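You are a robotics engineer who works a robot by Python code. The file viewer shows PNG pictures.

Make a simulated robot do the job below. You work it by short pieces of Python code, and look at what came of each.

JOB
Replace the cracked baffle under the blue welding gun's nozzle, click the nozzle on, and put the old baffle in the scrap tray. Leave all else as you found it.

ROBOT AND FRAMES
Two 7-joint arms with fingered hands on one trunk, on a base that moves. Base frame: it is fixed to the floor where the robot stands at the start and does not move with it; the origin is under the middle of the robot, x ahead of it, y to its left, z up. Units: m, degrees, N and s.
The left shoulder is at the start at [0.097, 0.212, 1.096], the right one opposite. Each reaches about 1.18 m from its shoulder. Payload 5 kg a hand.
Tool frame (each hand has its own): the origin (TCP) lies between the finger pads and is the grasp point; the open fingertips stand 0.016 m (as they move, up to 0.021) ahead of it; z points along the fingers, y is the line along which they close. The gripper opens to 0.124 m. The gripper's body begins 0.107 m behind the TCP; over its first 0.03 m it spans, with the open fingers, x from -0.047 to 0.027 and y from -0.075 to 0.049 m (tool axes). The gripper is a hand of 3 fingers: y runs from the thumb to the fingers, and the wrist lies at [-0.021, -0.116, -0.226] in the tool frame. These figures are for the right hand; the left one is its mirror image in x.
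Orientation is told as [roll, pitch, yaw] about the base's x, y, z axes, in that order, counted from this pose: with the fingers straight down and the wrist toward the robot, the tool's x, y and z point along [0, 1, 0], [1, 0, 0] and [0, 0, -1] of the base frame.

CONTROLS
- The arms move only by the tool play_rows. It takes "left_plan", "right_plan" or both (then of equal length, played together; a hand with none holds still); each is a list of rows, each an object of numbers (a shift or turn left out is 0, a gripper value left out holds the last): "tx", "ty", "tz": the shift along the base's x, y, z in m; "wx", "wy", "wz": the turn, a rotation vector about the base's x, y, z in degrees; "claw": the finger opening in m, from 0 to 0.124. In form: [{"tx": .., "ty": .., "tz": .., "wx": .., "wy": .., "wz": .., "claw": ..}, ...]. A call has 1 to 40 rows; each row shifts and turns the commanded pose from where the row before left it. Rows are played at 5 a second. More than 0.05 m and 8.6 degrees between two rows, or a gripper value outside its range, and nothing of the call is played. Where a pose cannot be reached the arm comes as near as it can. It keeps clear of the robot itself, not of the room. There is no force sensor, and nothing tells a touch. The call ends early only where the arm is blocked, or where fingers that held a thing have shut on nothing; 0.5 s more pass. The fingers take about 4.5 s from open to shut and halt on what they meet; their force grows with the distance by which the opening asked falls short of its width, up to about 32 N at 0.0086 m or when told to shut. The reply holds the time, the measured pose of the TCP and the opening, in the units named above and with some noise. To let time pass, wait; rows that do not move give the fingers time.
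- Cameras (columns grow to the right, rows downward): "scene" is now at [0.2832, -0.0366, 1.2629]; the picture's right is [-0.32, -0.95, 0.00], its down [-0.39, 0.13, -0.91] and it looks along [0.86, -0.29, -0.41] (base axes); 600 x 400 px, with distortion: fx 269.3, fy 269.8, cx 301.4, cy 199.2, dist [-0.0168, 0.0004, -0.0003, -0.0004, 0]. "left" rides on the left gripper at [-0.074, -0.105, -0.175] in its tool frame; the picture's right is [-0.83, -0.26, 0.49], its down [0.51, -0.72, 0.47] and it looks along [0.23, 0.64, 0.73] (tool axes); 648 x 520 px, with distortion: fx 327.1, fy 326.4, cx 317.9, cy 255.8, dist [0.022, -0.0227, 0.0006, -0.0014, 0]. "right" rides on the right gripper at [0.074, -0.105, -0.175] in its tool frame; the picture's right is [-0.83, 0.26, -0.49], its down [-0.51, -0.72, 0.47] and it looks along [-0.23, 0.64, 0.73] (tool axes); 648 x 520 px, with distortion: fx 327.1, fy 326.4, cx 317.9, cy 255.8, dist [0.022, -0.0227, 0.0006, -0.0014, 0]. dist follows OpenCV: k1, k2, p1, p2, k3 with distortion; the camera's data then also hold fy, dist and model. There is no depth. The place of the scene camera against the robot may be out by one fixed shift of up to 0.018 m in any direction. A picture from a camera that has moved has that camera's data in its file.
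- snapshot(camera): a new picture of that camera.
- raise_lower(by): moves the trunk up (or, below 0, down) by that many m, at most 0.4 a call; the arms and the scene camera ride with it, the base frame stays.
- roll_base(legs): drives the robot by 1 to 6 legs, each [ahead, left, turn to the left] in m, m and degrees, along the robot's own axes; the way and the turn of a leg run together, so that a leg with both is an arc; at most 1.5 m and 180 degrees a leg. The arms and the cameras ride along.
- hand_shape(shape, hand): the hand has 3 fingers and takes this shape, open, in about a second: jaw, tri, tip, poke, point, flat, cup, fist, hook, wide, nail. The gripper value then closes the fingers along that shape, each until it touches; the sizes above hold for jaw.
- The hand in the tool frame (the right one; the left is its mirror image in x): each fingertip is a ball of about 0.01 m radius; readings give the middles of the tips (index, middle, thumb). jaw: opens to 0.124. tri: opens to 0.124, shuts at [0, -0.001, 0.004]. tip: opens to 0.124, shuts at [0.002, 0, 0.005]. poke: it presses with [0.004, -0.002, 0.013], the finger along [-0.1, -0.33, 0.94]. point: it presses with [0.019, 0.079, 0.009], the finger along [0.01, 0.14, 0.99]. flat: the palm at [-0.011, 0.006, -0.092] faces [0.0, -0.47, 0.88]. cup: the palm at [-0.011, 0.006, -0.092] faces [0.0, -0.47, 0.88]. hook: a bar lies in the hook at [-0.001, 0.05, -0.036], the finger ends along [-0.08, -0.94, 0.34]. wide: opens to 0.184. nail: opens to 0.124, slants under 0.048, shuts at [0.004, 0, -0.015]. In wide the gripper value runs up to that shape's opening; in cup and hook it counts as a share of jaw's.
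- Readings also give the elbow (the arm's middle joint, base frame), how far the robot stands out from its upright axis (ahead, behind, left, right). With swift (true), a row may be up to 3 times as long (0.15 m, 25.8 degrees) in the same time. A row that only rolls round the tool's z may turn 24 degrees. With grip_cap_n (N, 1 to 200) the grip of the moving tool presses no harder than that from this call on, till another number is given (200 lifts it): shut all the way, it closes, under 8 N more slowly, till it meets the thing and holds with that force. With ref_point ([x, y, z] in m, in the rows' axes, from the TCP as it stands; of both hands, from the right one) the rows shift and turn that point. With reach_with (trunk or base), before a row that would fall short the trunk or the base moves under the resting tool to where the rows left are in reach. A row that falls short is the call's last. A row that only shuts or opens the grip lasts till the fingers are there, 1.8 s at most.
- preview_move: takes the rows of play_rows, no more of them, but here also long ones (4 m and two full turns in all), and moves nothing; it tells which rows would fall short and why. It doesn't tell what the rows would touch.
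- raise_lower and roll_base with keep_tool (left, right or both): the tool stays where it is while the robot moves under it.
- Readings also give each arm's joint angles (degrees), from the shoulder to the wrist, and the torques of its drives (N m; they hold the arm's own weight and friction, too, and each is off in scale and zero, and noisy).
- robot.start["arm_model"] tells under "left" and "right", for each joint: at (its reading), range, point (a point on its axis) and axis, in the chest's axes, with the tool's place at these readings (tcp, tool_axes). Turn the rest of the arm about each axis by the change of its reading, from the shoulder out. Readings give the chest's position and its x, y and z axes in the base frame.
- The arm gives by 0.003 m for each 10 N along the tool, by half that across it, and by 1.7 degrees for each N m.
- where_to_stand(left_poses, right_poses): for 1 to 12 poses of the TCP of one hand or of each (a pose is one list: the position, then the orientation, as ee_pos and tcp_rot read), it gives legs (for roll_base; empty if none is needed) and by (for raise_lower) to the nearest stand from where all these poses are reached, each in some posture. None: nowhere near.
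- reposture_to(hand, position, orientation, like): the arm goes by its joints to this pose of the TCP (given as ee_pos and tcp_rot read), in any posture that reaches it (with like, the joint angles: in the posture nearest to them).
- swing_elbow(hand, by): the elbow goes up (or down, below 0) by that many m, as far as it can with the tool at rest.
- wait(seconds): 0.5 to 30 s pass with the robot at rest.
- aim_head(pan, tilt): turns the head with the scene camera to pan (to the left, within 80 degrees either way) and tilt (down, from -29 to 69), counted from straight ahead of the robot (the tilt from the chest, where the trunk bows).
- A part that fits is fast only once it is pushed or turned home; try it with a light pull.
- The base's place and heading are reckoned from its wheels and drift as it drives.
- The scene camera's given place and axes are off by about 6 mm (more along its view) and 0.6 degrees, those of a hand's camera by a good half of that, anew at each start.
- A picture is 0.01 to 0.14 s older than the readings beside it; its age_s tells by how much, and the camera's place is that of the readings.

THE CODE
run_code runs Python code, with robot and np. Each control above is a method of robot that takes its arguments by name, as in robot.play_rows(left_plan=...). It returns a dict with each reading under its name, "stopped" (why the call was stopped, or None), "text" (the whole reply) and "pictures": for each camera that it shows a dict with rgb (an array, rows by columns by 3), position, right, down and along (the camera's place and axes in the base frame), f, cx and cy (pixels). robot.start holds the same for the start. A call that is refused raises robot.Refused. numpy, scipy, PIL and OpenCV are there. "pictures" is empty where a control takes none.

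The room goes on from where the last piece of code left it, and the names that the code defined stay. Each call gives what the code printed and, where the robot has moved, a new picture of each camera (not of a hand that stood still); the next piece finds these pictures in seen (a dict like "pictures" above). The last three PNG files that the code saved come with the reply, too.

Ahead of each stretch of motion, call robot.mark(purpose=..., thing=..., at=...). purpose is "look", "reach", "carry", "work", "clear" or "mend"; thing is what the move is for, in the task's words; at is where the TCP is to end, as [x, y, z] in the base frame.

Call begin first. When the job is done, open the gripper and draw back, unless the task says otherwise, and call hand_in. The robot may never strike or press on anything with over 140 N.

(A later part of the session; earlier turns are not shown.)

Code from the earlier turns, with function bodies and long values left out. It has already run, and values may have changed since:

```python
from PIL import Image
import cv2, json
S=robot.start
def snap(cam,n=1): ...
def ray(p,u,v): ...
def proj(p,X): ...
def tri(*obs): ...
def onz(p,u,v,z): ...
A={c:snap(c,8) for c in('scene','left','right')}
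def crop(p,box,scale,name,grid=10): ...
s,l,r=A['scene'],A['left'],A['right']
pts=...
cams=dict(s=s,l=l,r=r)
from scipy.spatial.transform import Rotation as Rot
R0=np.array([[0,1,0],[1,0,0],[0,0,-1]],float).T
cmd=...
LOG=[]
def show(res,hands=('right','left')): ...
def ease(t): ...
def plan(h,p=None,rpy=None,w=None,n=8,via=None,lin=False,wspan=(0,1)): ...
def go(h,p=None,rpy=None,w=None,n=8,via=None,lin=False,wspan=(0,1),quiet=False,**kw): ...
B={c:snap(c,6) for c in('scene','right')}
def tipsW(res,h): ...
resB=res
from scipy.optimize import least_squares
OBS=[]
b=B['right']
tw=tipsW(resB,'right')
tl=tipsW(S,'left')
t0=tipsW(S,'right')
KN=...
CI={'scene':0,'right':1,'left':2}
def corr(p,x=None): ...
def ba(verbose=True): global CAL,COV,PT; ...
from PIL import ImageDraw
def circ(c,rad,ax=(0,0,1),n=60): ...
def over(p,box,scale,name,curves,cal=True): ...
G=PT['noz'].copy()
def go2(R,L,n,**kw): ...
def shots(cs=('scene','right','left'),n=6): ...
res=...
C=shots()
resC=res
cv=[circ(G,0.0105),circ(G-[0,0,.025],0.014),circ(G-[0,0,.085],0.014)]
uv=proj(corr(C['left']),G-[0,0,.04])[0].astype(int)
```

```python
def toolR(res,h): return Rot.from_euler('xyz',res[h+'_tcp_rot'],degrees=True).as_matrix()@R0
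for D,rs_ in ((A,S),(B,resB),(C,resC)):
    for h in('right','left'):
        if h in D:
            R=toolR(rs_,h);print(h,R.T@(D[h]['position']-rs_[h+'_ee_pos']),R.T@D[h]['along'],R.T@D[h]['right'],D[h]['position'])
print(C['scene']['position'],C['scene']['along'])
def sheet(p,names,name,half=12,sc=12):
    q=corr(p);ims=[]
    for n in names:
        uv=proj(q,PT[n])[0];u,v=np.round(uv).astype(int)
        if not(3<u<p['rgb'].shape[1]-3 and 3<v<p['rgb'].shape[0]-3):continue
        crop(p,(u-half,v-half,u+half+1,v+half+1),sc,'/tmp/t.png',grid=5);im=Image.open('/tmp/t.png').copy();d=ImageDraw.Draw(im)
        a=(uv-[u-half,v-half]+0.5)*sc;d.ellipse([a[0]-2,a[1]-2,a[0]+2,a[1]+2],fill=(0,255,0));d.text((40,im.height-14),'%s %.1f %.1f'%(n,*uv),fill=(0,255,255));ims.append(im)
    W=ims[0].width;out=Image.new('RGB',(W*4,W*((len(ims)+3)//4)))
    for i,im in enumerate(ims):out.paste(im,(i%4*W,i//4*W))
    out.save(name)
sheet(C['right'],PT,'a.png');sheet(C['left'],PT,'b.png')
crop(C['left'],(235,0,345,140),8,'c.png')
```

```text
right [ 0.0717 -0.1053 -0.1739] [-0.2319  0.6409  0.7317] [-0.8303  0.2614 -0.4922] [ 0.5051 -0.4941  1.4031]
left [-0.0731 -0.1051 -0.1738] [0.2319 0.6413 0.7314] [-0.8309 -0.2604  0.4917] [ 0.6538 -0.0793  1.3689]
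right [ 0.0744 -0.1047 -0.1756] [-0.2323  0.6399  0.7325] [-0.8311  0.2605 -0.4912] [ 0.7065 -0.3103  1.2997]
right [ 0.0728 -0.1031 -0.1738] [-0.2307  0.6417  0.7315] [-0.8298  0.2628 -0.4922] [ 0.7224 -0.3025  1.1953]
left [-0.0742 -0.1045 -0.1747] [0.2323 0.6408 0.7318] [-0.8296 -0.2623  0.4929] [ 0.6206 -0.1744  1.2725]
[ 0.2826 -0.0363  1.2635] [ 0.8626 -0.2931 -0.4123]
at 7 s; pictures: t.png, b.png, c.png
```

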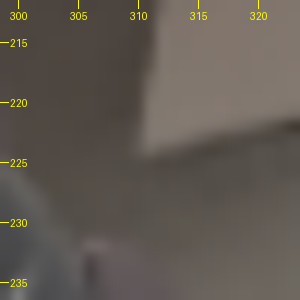

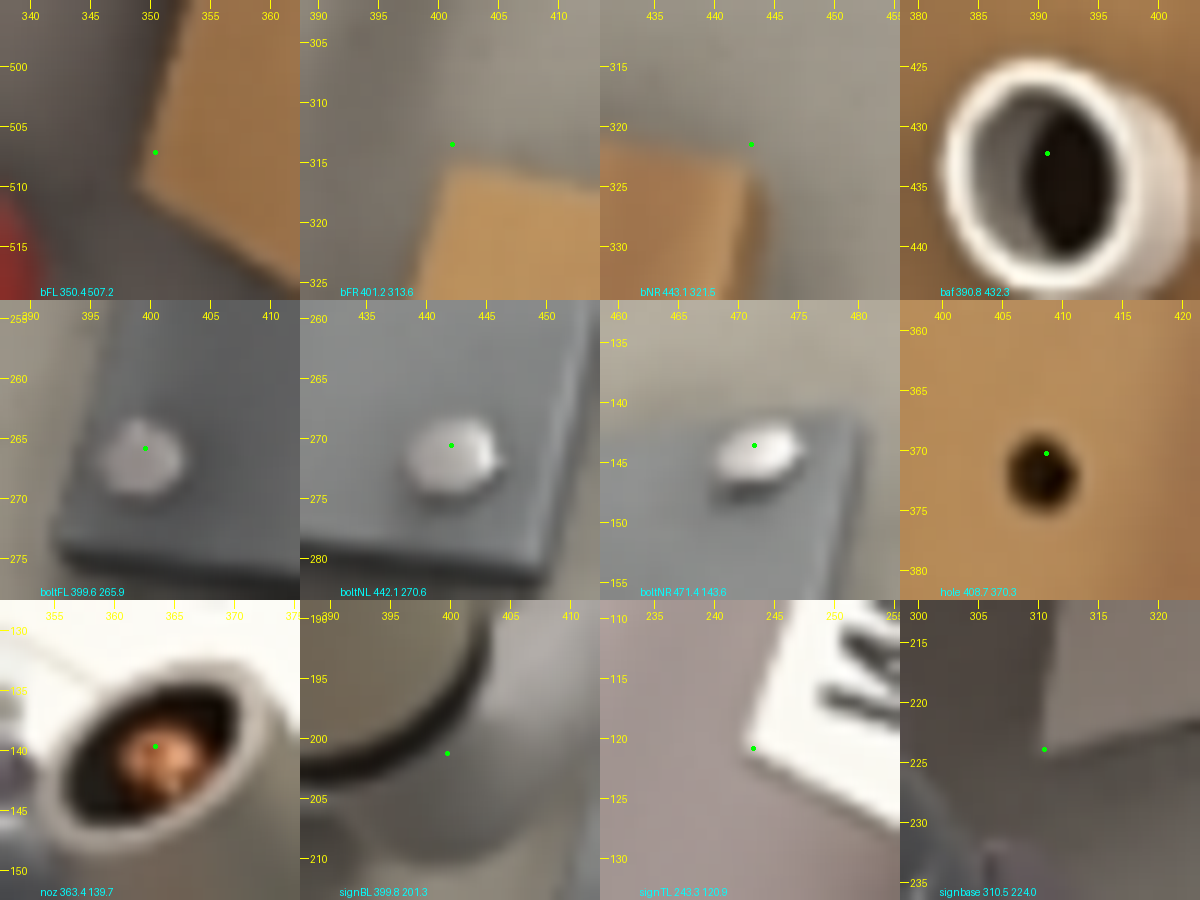

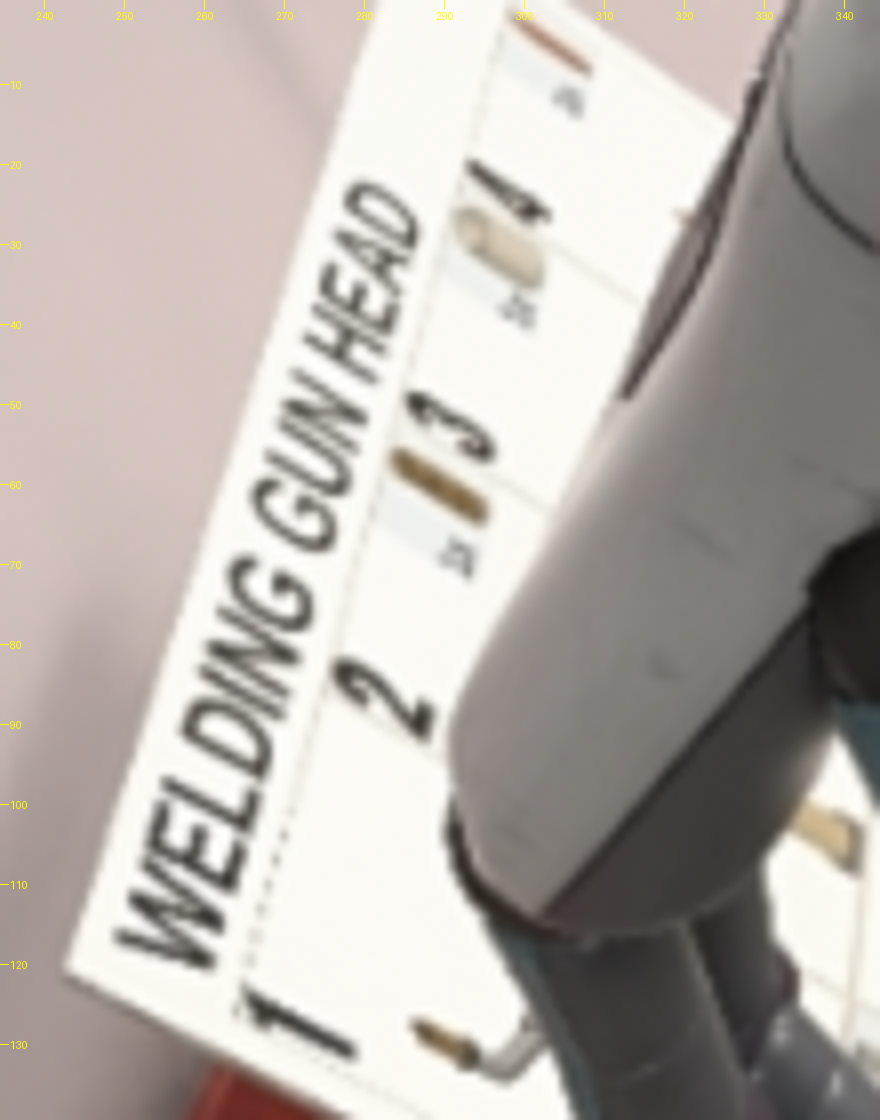

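View /workdir/runs/start0/a.png

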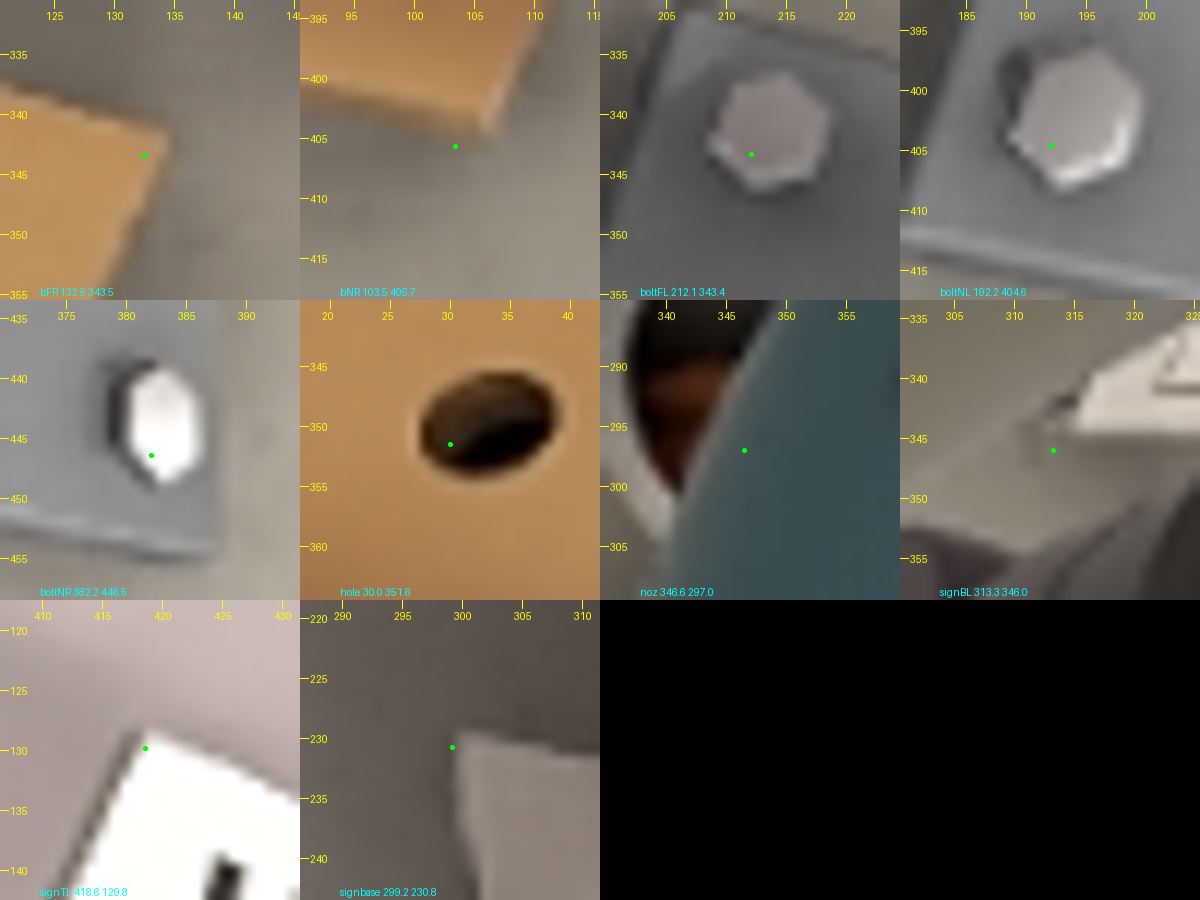

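```python
def orth(M):
    U,_,Vt=np.linalg.svd(M);return U@Vt
MR=orth(np.array([[-0.8305,0.2614,-0.492],[-0.506,-0.722,0.4717],[-0.2319,0.6409,0.7318]]).T)
ML=orth(np.array([[-0.8305,-0.2614,0.492],[0.506,-0.722,0.4717],[0.2319,0.6409,0.7318]]).T)
MOUNT={'right':(np.array([.0736,-.1047,-.1747]),MR),'left':(np.array([-.0736,-.1047,-.1747]),ML)}
ST={} # station -> dict(pics,res)
def station(k,D,res):
    T={}
    for h in('right','left'):
        R=toolR(res,h);p=np.array(res[h+'_ee_pos'])
        if h in D:
            Rc=orth(np.stack([D[h]['right'],D[h]['down'],D[h]['along']],1))@MOUNT[h][1].T
            R=orth(R+Rc);p=(p+D[h]['position']-R@MOUNT[h][0])/2
        T[h]=(p,R)
    ST[k]=dict(pics=D,res=res,T0=T,d={h:np.zeros(6) for h in T},cmd={h:cmd[h]['p'].copy() for h in T})
def tool(k,h,d=None):
    d=ST[k]['d'][h] if d is None else d;p,R=ST[k]['T0'][h]
    return p+d[:3]*1e-3,cv2.Rodrigues(np.radians(d[3:]))[0]@R
def cam(k,c,x=None,d=None):
    p=dict(ST[k]['pics'][c])
    if c!='scene':
        t,R=tool(k,c,d);p['position']=t+R@MOUNT[c][0];p['right'],p['down'],p['along']=(R@MOUNT[c][1]).T
    return corr(p,x)
station('A',A,S);station('B',B,resB);station('C',C,resC)
O=[(n,'B' if p is b else 'A',p['cam'],u,v,g) for n,p,u,v,g in OBS]
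def add(k,c,**kw):
    for n,uv in kw.items():O.append((n,k,c,uv[0],uv[1],uv[2] if len(uv)>2 else (0.3 if n in('hole','noz','baf','tip') or n.startswith('bolt') else 0.7)))
add('C','right',bFR=(134.7,341.3),bNR=(106.3,404.3),boltFL=(213.9,341.1),boltNL=(194.6,402),boltNR=(383.2,443.9),hole=(33.3,350),signBL=(314.8,344.5),signTL=(418.8,128.2),signbase=(299.5,229.3),noz=(348,293.7,.8))
add('C','left',bFL=(348.7,510),bFR=(400.8,315.3),bNR=(443,323.8),baf=(389.8,434.3),boltFL=(399.3,266.5),boltNL=(441.8,271.4),boltNR=(471.6,144.1),hole=(408.3,372.1),noz=(363.2,140.4),signTL=(242.5,121),signbase=(310.2,224.5))
# fingertip obs: station,cam,hand,idx,u,v,sigma
F=[('B','right','right',0,316.3,264.2,1.),('B','right','right',1,343.5,279,1.),('A','left','left',0,299,239.5,1.),('A','left','left',1,274.7,254.8,1.),
('B','scene','right',0,362.3,137.7,.6),('B','scene','right',1,371,137.3,.6),('B','scene','right',2,389,146.3,1.),('A','scene','left',2,189.7,128.3,1.5),('A','scene','left',0,198.3,115,1.2),('A','scene','right',0,503,93,1.5),('A','scene','right',1,511.3,93.5,1.5),
('C','right','right',0,313.2,273.8,1.),('C','left','right',0,350.4,173,.8),('C','scene','right',0,354.8,179,.6),('C','scene','right',2,374.5,188.6,1.)]
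def ba(verbose=True):
    global CAL,PT
    names=sorted({o[0] for o in O})
    X0=[PT[n] if n in PT else tri(*[(cam(o[1],o[2]),o[3],o[4]) for o in O if o[0]==n])[0] for n in names]
    hs=sorted({(o[1],o[2]) for o in O if o[2]!='scene'}|{(f[0],f[2]) for f in F}|{(f[0],f[1]) for f in F if f[1]!='scene'})
    sg=np.array([11,11,13,.5,.5,.5,.2]+[2.2,2.2,3,.3,.3,.3,.2]*2+[2.]+[.7,.7,.7,.08,.08,.08]*len(hs));m=len(sg)
    views=sorted({(o[1],o[2]) for o in O}|{(f[0],f[1]) for f in F})
    VO={v:[o for o in O if (o[1],o[2])==v] for v in views};VF={v:[f for f in F if (f[0],f[1])==v] for v in views}
    lab=[o for v in views for o in VO[v]+VF[v]]
    def f(x):
        P=x[m:].reshape(-1,3)*1e-3;out=[x[:m]/sg];ds=dict(zip(hs,x[22:m].reshape(-1,6)))
        for v in views:
            q=cam(*v,x,ds.get(v));X=[P[names.index(o[0])] for o in VO[v]]
            for g in VF[v]:
                t,R=tool(g[0],g[2],ds[(g[0],g[2])]);X.append(t+R@(np.array(ST[g[0]]['res'][g[2]+'_fingertips'][g[3]])-[0,0,x[21]*1e-3]))
            Y=np.array([o[-3:] for o in VO[v]+VF[v]],float)
            out.append(((proj(q,X)-Y[:,:2])/Y[:,2:]).ravel())
        return np.concatenate(out)
    so=least_squares(f,np.r_[CAL,np.ravel([ST[k]['d'][h] for k,h in hs]),np.ravel(X0)*1e3],loss='soft_l1',f_scale=2,x_scale='jac',max_nfev=15)
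    CAL=so.x[:22];PT.update(zip(names,so.x[m:].reshape(-1,3)*1e-3))
    for (k,h),d in zip(hs,so.x[22:m].reshape(-1,6)):ST[k]['d'][h]=d
    sd=np.sqrt(np.diag(np.linalg.inv(so.jac.T@so.jac)))
    if verbose:
        print(CAL[:21].reshape(3,7),CAL[21])
        for k,h in hs:print(k,h,ST[k]['d'][h].round(2),tool(k,h)[0],'cmd',ST[k]['cmd'][h])
        for i,n in enumerate(names):print(n,PT[n],sd[m+3*i:][:3].round(1))
        rr=so.fun[m:].reshape(-1,2);print('rms',np.sqrt((rr**2).mean()))
        for o,e in zip(lab,rr):
            if np.abs(e).max()>1.5:print('  big',o,e)
ba()
t,R=tool('C','right');print('nozzle in tool',R.T@(PT['noz']-t))
crop(C['left'],(265,240,345,310),10,'a.png');print(proj(cam('C','left'),tipsW(resC,'left')))
```

```text
[[-3.1663  5.153  10.8468 -0.0843 -0.7203 -0.0848  0.0608]
 [ 3.3332  1.0275 -4.2245 -0.2559 -0.1076  0.2525 -0.0882]
 [ 1.6539  2.1113  3.7041 -0.0877  0.1866 -0.0301  0.065 ]] 0.8355260527627648
A left [-0.18 -0.01 -0.11 -0.    0.01 -0.01] [ 0.7585 -0.006   1.1946] cmd [ 0.75  -0.185  1.1  ]
A right [-0.46  0.03  0.13  0.01  0.02  0.01] [ 0.6097 -0.5667  1.2289] cmd [ 0.8268 -0.375   1.02  ]
B right [ 0.69  0.51  0.42 -0.01 -0.03  0.02] [ 0.8118 -0.3838  1.1249] cmd [ 0.8268 -0.375   1.02  ]
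C left [ 0.41 -0.73  0.11 -0.01 -0.01  0.  ] [ 0.7495 -0.1854  1.0985] cmd [ 0.75  -0.185  1.1  ]
C right [-0.44  0.15 -0.54  0.03  0.01 -0.03] [ 0.8259 -0.3755  1.0205] cmd [ 0.8268 -0.375   1.02  ]
bFL [ 0.7798 -0.0224  0.812 ] [1.8 1.2 3.6]
bFR [ 0.8224 -0.27    0.8136] [1.4 0.9 2.7]
bNL [ 0.7198 -0.0332  0.8138] [1.7 1.2 3.7]
bNR [ 0.7629 -0.2806  0.8129] [1.3 0.9 2.6]
baf [ 0.7642 -0.1238  0.831 ] [1.3 0.8 2.6]
boltFL [ 0.8578 -0.3421  0.814 ] [1.4 0.9 2.4]
boltNL [ 0.793  -0.3536  0.8123] [1.3 0.9 2.3]
boltNR [ 0.8346 -0.5959  0.8136] [1.5 1.4 2.3]
hole [ 0.7799 -0.2011  0.8132] [1.3 0.8 2.4]
noz [ 0.8295 -0.3751  1.0561] [1.1 0.7 1.8]
signBL [ 0.9185 -0.4684  0.8037] [2.7 2.1 4.6]
signTL [ 1.0541 -0.4027  1.065 ] [2.6 1.2 2.2]
signbase [ 1.0912 -0.3838  0.8033] [2.9 1.5 3.4]
rms 0.4909018027753711
  big ('A', 'left', 'left', 1, 274.7, 254.8, 1.0) [-0.1036  3.2362]
nozzle in tool [ 0.0004  0.0036 -0.0356]
[[315.768  276.6456]
 [286.641  290.9074]
 [329.7094 381.9303]]
at 7 s; pictures: a.png
```

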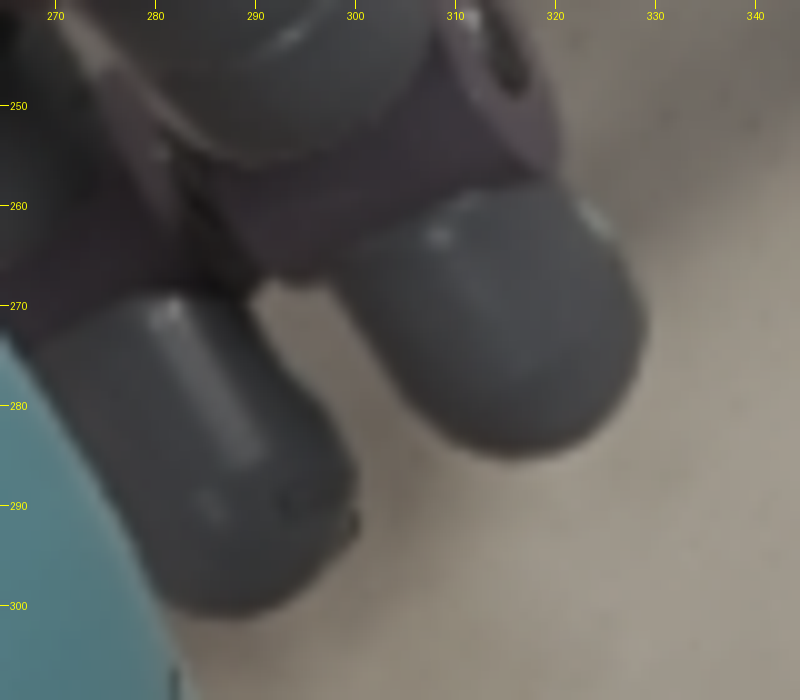

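```python
F+=[('C','left','left',0,316.5,272.7,1.),('C','left','left',1,287.5,288.7,1.)]
ba(False)
t,R=tool('C','right');print('nozzle in tool',R.T@(PT['noz']-t),PT['noz'])
rows=[dict(tx=0.0011,ty=0.0003,claw=0.045),dict(tx=0.001,ty=0.0002,claw=0.039),dict(claw=0.0),dict(),dict()]
res=robot.play_rows(right_plan=rows,grip_cap_n=200);cmd['right']['p']+= [0.0021,0.0005,0];cmd['right']['w']=0;show(res,('right',));LOG.append(res)
D=shots();station('D',D,res)
def pair(ps,box,scale,name):
    ims=[]
    for p in ps:
        crop(p,box,scale,'/tmp/t.bmp');ims.append(Image.open('/tmp/t.bmp').copy())
    out=Image.new('RGB',(ims[0].width*len(ims),ims[0].height))
    for i,im in enumerate(ims):out.paste(im,(i*im.width,0))
    out.save(name)
pair([C['right'],D['right']],(250,250,370,400),6,'a.png')
pair([C['left'],D['left']],(310,100,430,220),6,'b.png')
pair([C['scene'],D['scene']],(335,135,405,215),10,'c.png')
```

```text
nozzle in tool [ 0.0005  0.0036 -0.0356] [ 0.8295 -0.3749  1.0561]
t 9.6 stopped None chest [0.0807, 0.0007, 1.1084] base [0.001, 0.0038, -0.2]
right [0.8275, -0.3739, 1.0202] [0.1, -0.1, 0.1] w 0.0158 cmd [ 0.8289 -0.3745  1.02  ]
   tips [[0.0134, 0.0148, 0.0046], [-0.0129, 0.0184, 0.0045], [0.0002, -0.0198, 0.0027]]
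   q [1.9, 133.4, 26.4, 97.8, 101.1, -40.1, 38.4] tau [34.62, 16.88, 9.64, -6.88, -0.72, 0.55, 0.11]
at 10 s; pictures: scene, right, a.png, b.png, c.png
```

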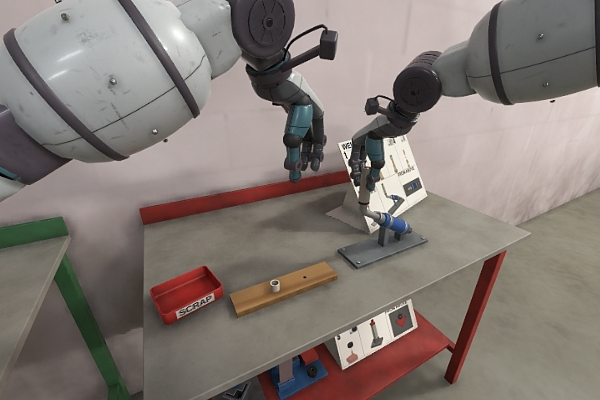

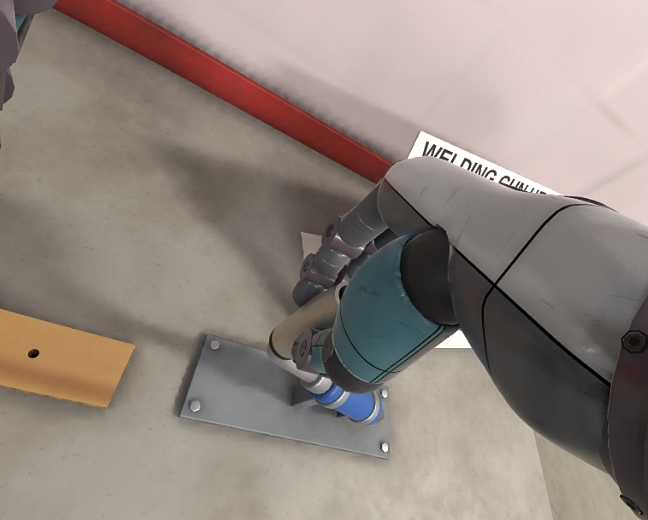

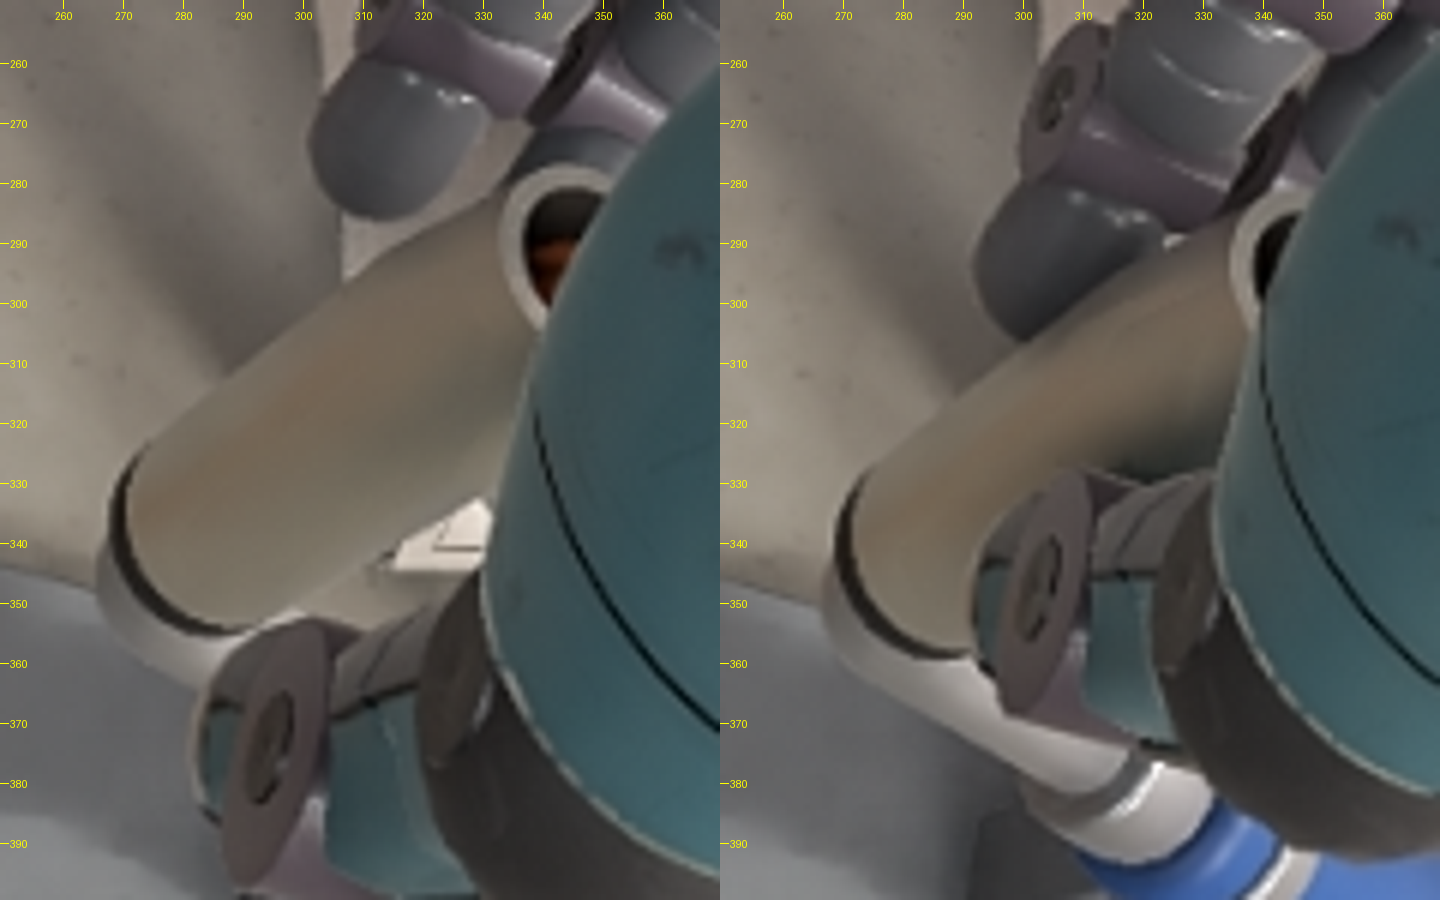

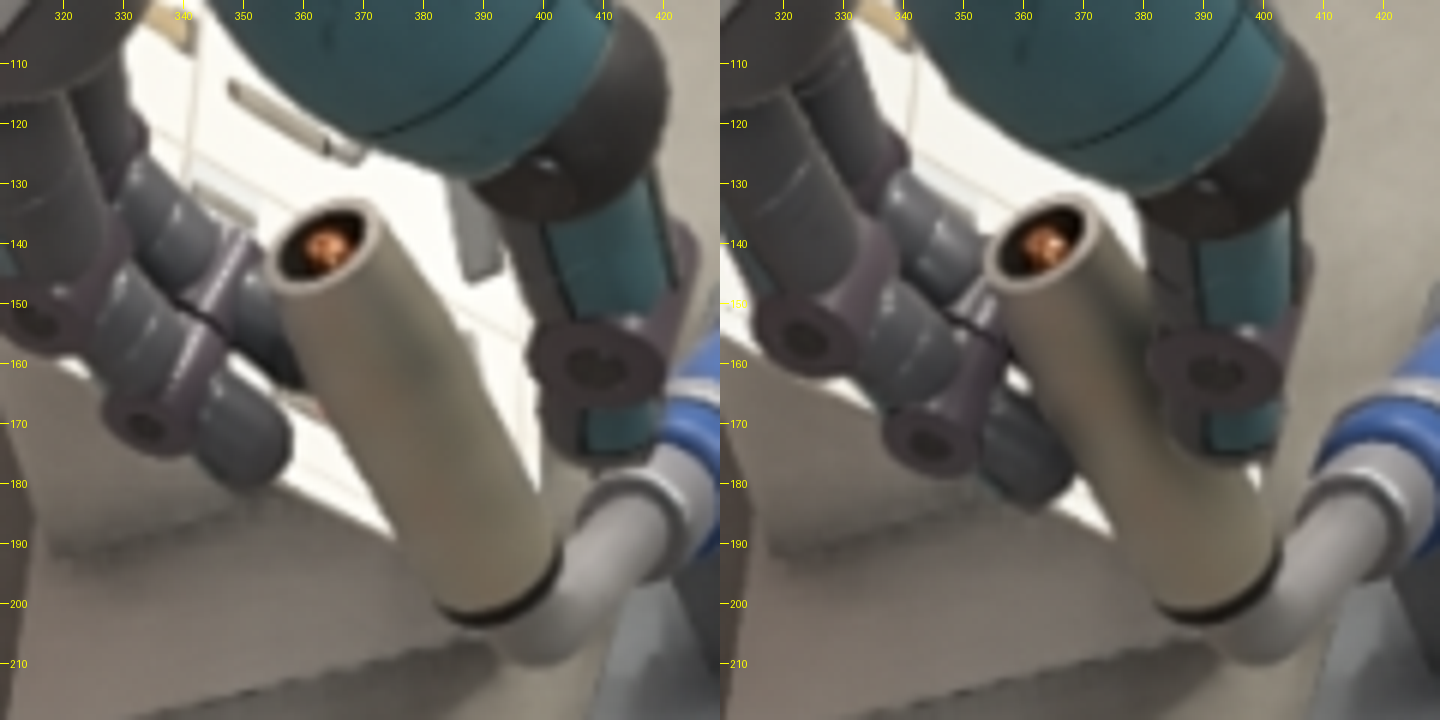

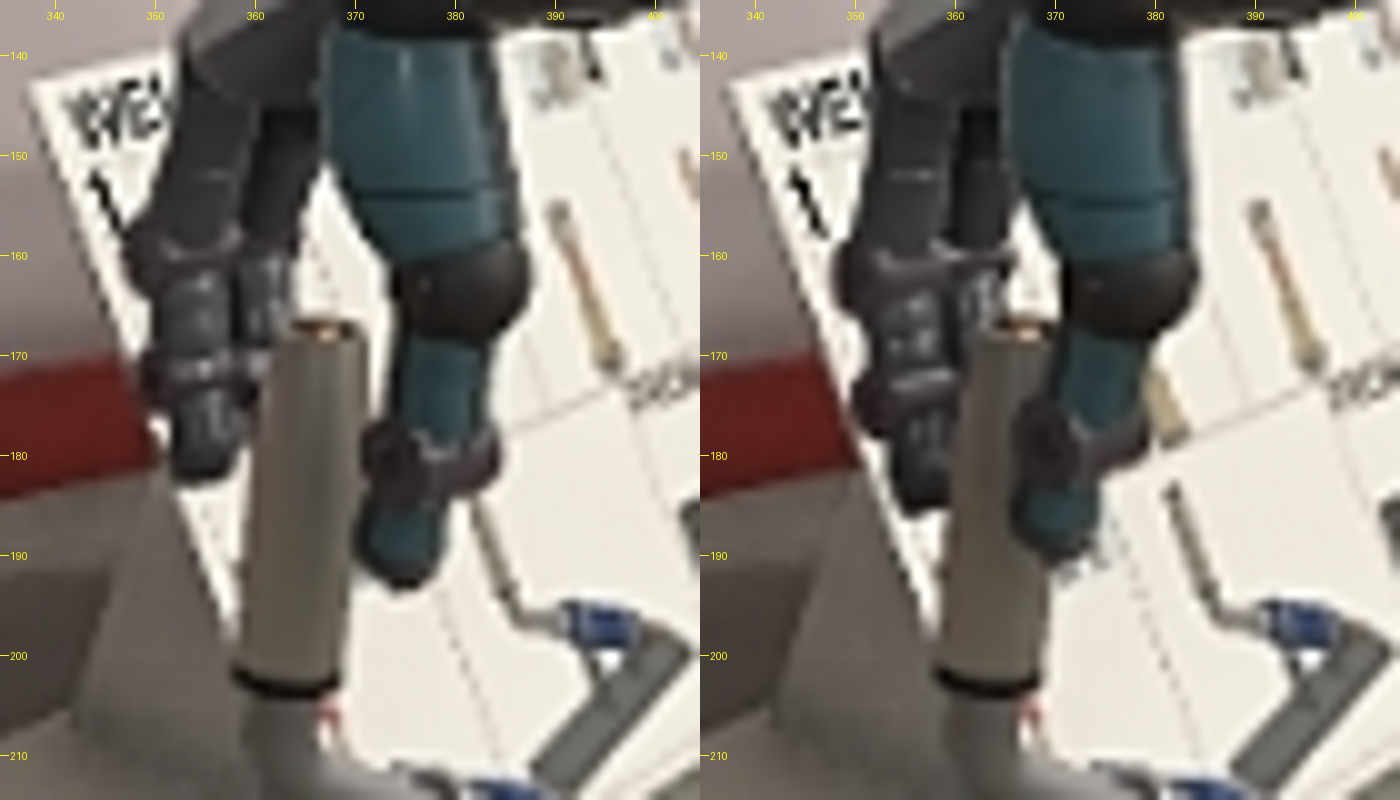

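```python
GRIP=cmd['right']['p'].copy()
robot.mark(purpose='work',thing='nozzle',at=list(GRIP+[0,0,0.105]))
res=go('right',GRIP+[0,0,0.022],n=7)
E=shots();station('E',E,res)
pair([D['right'],E['right']],(250,250,370,400),6,'a.png')
pair([D['left'],E['left']],(310,100,430,220),6,'b.png')
pair([D['scene'],E['scene']],(335,135,405,215),10,'c.png')
```

```text
t 11.5 stopped None chest [0.0806, 0.0006, 1.1084] base [0.001, 0.0038, -0.2]
right [0.8289, -0.3728, 1.0423] [0.1, -0.2, -0.1] w 0.0147 cmd [ 0.8289 -0.3745  1.042 ]
   tips [[0.0134, 0.0148, 0.0046], [-0.0124, 0.0162, 0.005], [-0.0004, -0.0182, 0.0017]]
   q [2.9, 133.4, 27.4, 96.9, 102.7, -42.0, 36.8] tau [31.08, 17.23, 10.02, -5.75, 0.14, 0.41, 0.14]
at 11 s; pictures: scene, right, a.png, b.png, c.png
```

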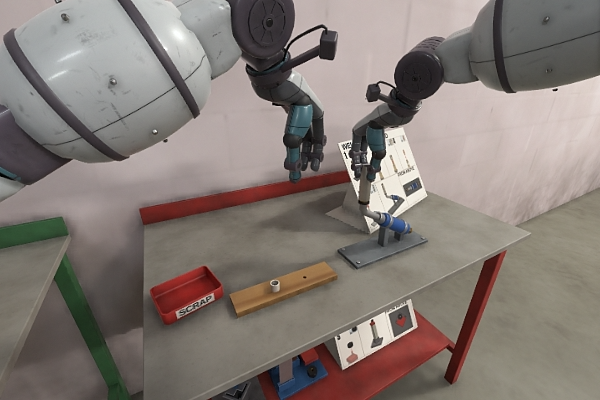

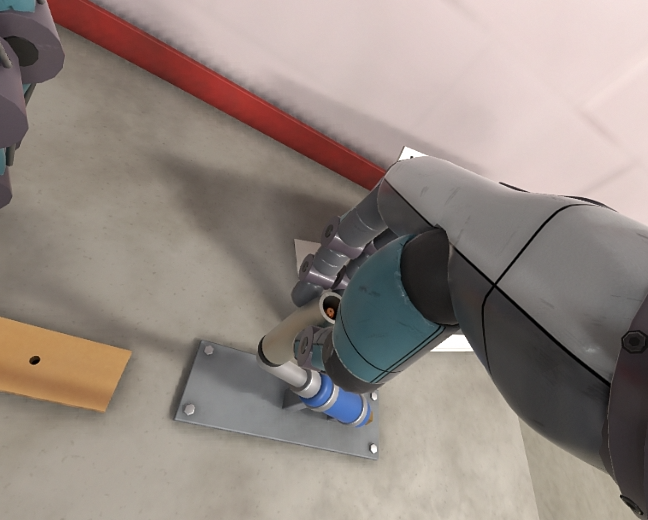

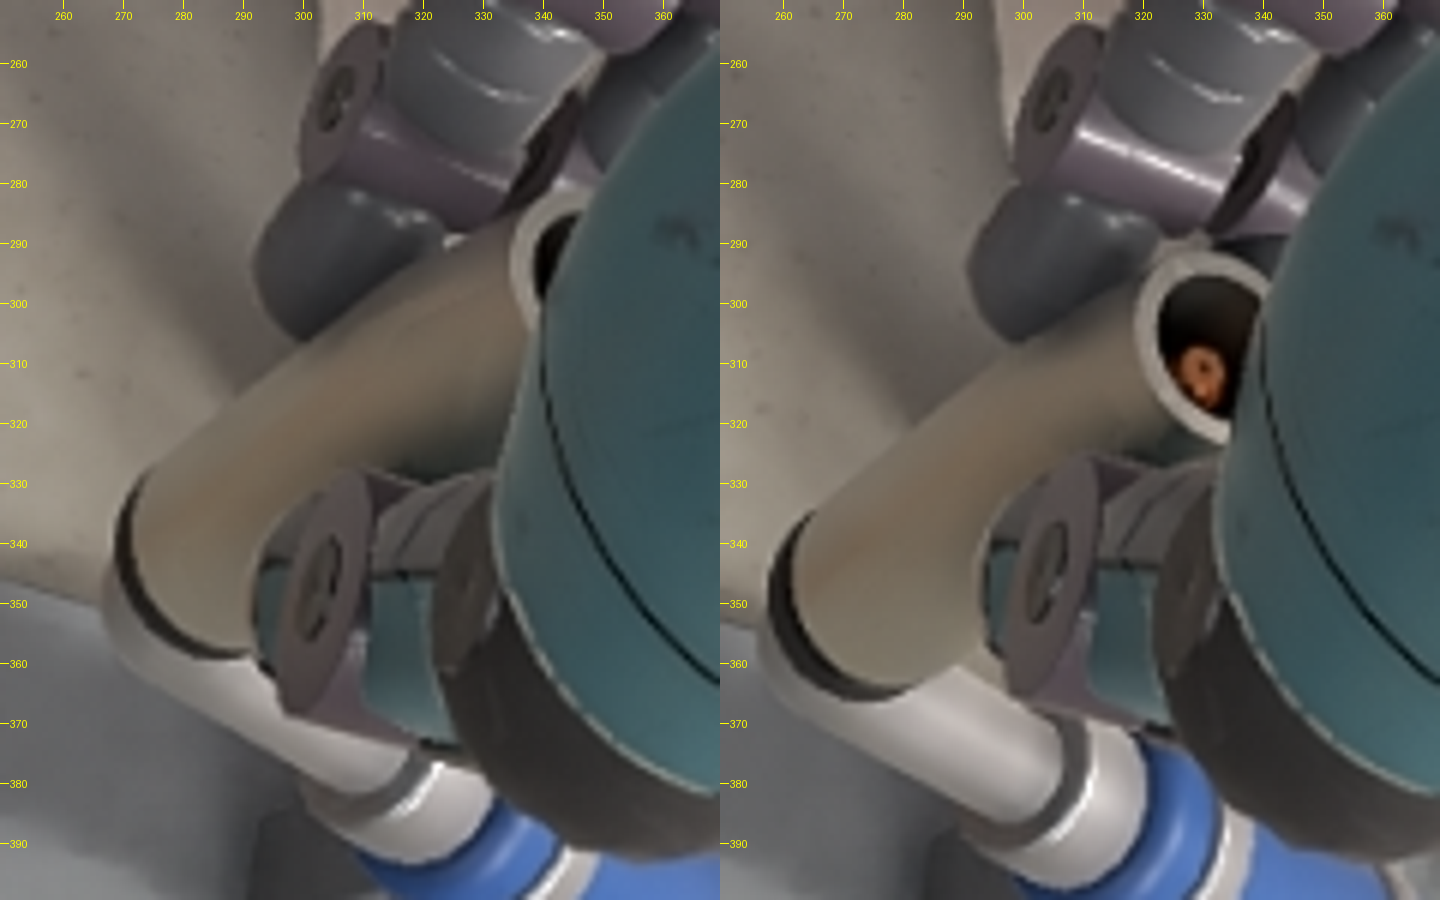

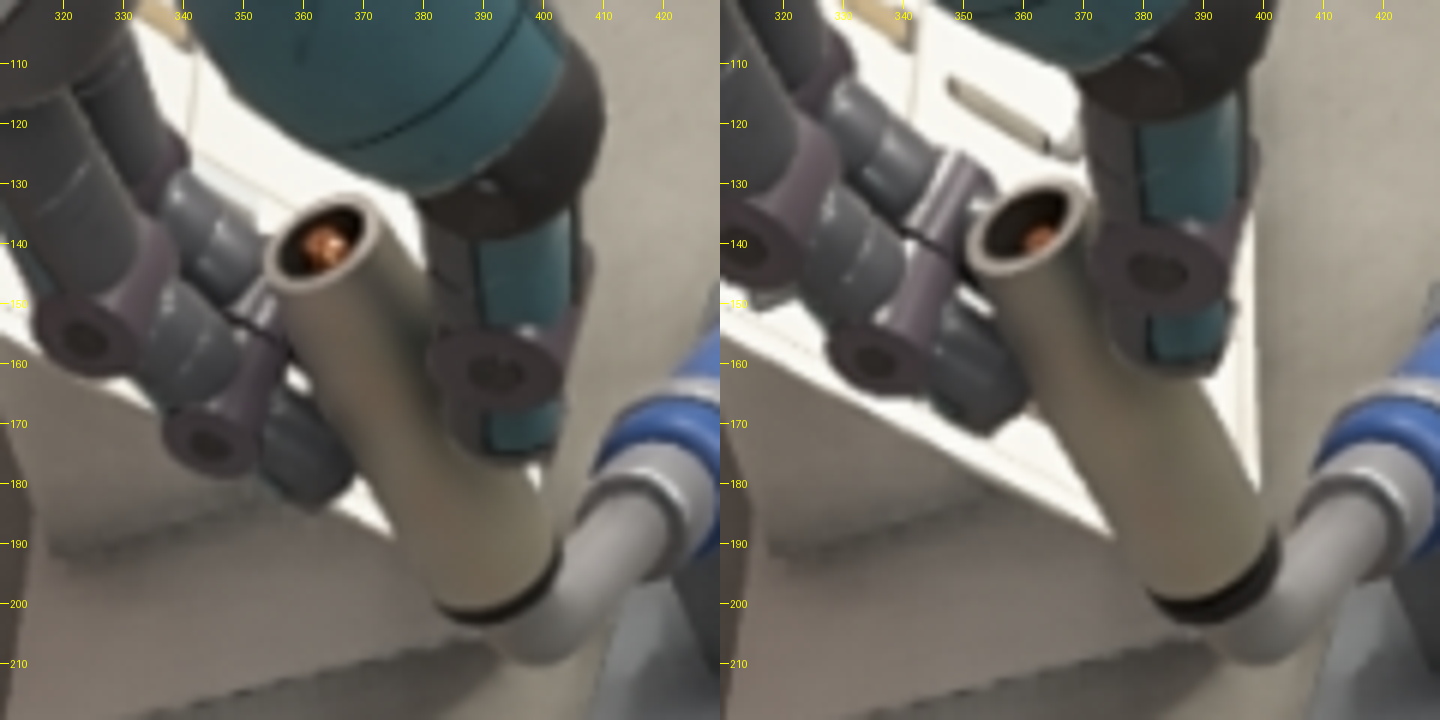

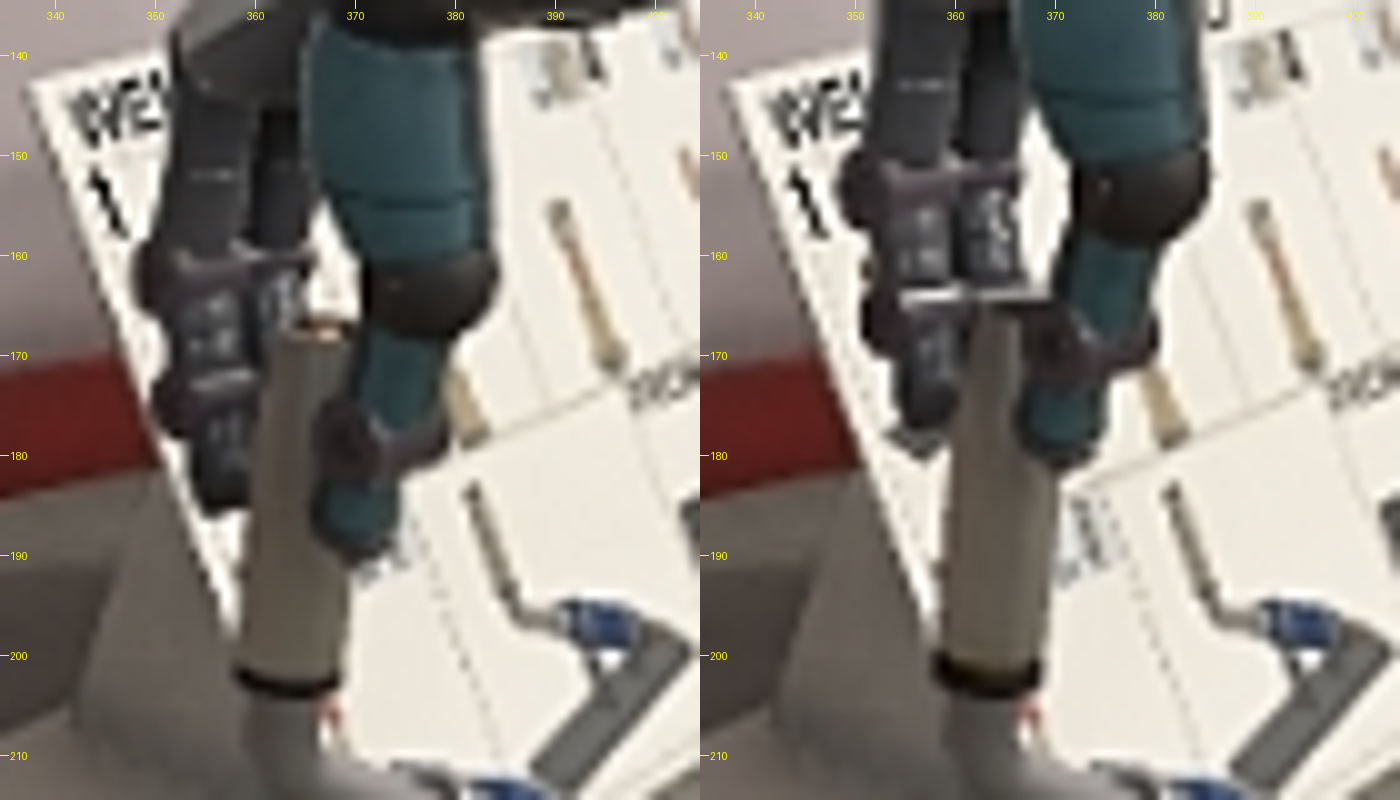

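```python
def fk(res,h):
    m=S['arm_model'][h];q=np.array(res[h+'_joint angles'])-m['at'];R=np.eye(3);t=np.zeros(3);P=[];Ax=[]
    for i in range(7):
        p=R@m['point'][i]+t;a=R@m['axis'][i];P.append(p);Ax.append(a)
        Q=Rot.from_rotvec(a/np.linalg.norm(a)*q[i],degrees=True).as_matrix();R=Q@R;t=Q@(t-p)+p
    tcp=R@m['tcp']+t;Cx=np.array(res['chest axes']).T;c=np.array(res['chest position'])
    return Cx@tcp+c,np.array(P)@Cx.T+c,np.array(Ax)@Cx.T
def jac(res,h):
    tcp,P,Ax=fk(res,h);return np.cross(Ax,tcp-P),Ax
def force(res,ref,h):
    J,Ax=jac(res,h);d=np.array(res[h+'_joint torques'])-ref[h+'_joint torques'];w=1/np.array([1,1,.7,.7,.4,.4,.2])
    f=np.linalg.lstsq(J*w[:,None],d*w,rcond=None)[0];return f,d-J@f  # force the hand exerts
print(jac(ST['E']['res'],'right')[0],fk(ST['E']['res'],'right')[0])
for k in 'DE':print(k,force(ST[k]['res'],resC,'right'))
print(ST['D']['res']['text'][:200]);print(ST['E']['res']['text'])
print(tri((cam('E','left'),360.7,137.0),(cam('E','right'),332.3,307.5)))
crop(B['right'],(285,280,345,355),14,'a.png')
pair([D['left'],E['left']],(365,170,415,220),14,'b.png')
```

```text
[[ 0.0543  0.      0.7321]
 [ 0.0878  0.3507  0.1364]
 [ 0.1332  0.4431  0.4715]
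 [-0.3351  0.4001 -0.3242]
 [-0.0846  0.1659 -0.0281]
 [ 0.1724  0.1497  0.1037]
 [ 0.017   0.0432  0.0129]] [ 0.8289 -0.3733  1.0424]
D (array([-2.8397, -2.5028,  1.6794]), array([ 0.5872,  0.8402, -0.5013,  0.2589, -0.213 ,  0.0555,  0.1046]))
E (array([-1.8873,  0.1664, -1.8395]), array([-0.4908,  0.6583,  0.175 , -0.4654,  0.2012, -0.2888,  0.0486]))
clock: 9.6
left_ee_pos: [0.7493, -0.1839, 1.0988]
left_tcp_rot: [0.1, -0.2, -39.9]
left_gripper_width: 0.0504
left_shape: tri
left_fingertips: [[-0.0119, 0.0337, 0.0052], [0.0125, 0.0334, 0.0048], [0.
clock: 11.5
left_ee_pos: [0.7492, -0.184, 1.0987]
left_tcp_rot: [0.1, -0.2, -39.9]
left_gripper_width: 0.0504
left_shape: tri
left_fingertips: [[-0.0119, 0.0337, 0.0052], [0.0125, 0.0334, 0.0048], [0.0002, -0.0359, 0.0026]]
left_joint angles: [128.0, 13.2, -64.7, 91.9, 70.4, -86.1, 35.5]
left_joint torques: [38.54, -1.02, 19.61, -2.58, -0.46, 1.18, 0.01]
left_elbow: [0.5699, 0.2878, 1.1295]
right_ee_pos: [0.8289, -0.3728, 1.0423]
right_tcp_rot: [0.1, -0.2, -0.1]
right_gripper_width: 0.0147
right_shape: tri
right_fingertips: [[0.0134, 0.0148, 0.0046], [-0.0124, 0.0162, 0.005], [-0.0004, -0.0182, 0.0017]]
right_joint angles: [2.9, 133.4, 27.4, 96.9, 102.7, -42.0, 36.8]
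right_joint torques: [31.08, 17.23, 10.02, -5.75, 0.14, 0.41, 0.14]
right_elbow: [0.3102, -0.5446, 1.3667]
right joints allow a turn about the tool's z of: [110.0, -140.0]
trunk travel left (down, up): [-0.285, 0.279]
robot x, y, heading: [0.001, 0.0038, -0.2]
stands out: [0.897, 0.296, 0.374, 0.643]
chest position: [0.0806, 0.0006, 1.1084]
chest axes: [[0.8123, 0.0, -0.5833], [0.0, 1.0, 0.0], [0.5833, 0.0, 0.8123]]
head pan, tilt: [-18.8, 24.4]
(array([ 0.8287, -0.3724,  1.062 ]), [0.0001, 0.0001])
at 11 s; pictures: a.png, b.png
```

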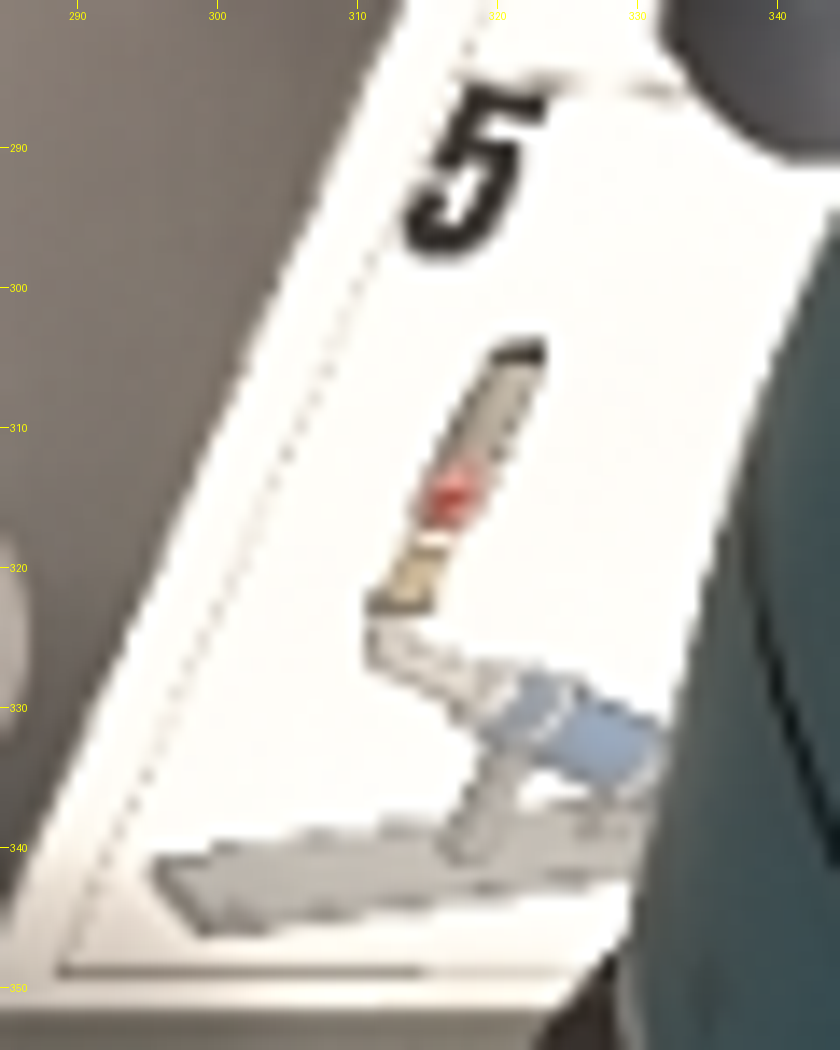

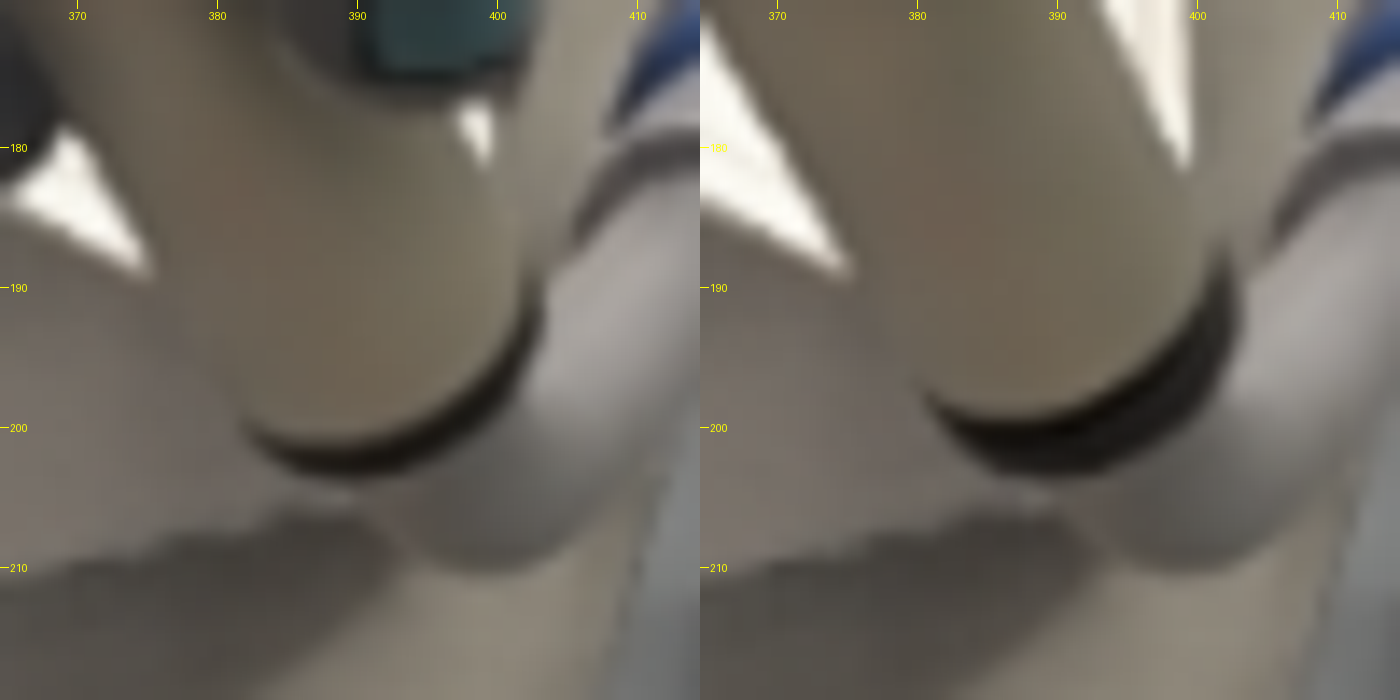

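```python
res=go('right',GRIP+[0,-0.0005,0.062],n=7)
E2=shots();station('E2',E2,res)
pair([E['right'],E2['right']],(250,250,370,400),6,'a.png')
pair([E['left'],E2['left']],(300,70,420,220),6,'b.png')
pair([E['scene'],E2['scene']],(335,125,405,215),10,'c.png')
print(force(res,resC,'right'))
```

```text
t 13.4 stopped None chest [0.0815, -0.0001, 1.107] base [0.001, 0.0038, -0.2]
right [0.8298, -0.3757, 1.0809] [-0.2, -0.1, 0.0] w 0.0119 cmd [ 0.8289 -0.375   1.082 ]
   tips [[0.0121, 0.0156, 0.0059], [-0.0115, 0.0162, 0.005], [0.0012, -0.017, 0.003]]
   q [4.5, 133.5, 29.2, 94.8, 105.7, -45.6, 33.7] tau [34.22, 17.8, 11.51, -5.99, 0.22, 1.09, 0.38]
(array([-2.0699,  1.3622,  1.3131]), array([ 0.2717,  0.3632, -0.3706, -0.1532,  0.1371, -0.0555,  0.1995]))
at 13 s; pictures: scene, right, a.png, b.png, c.png
```

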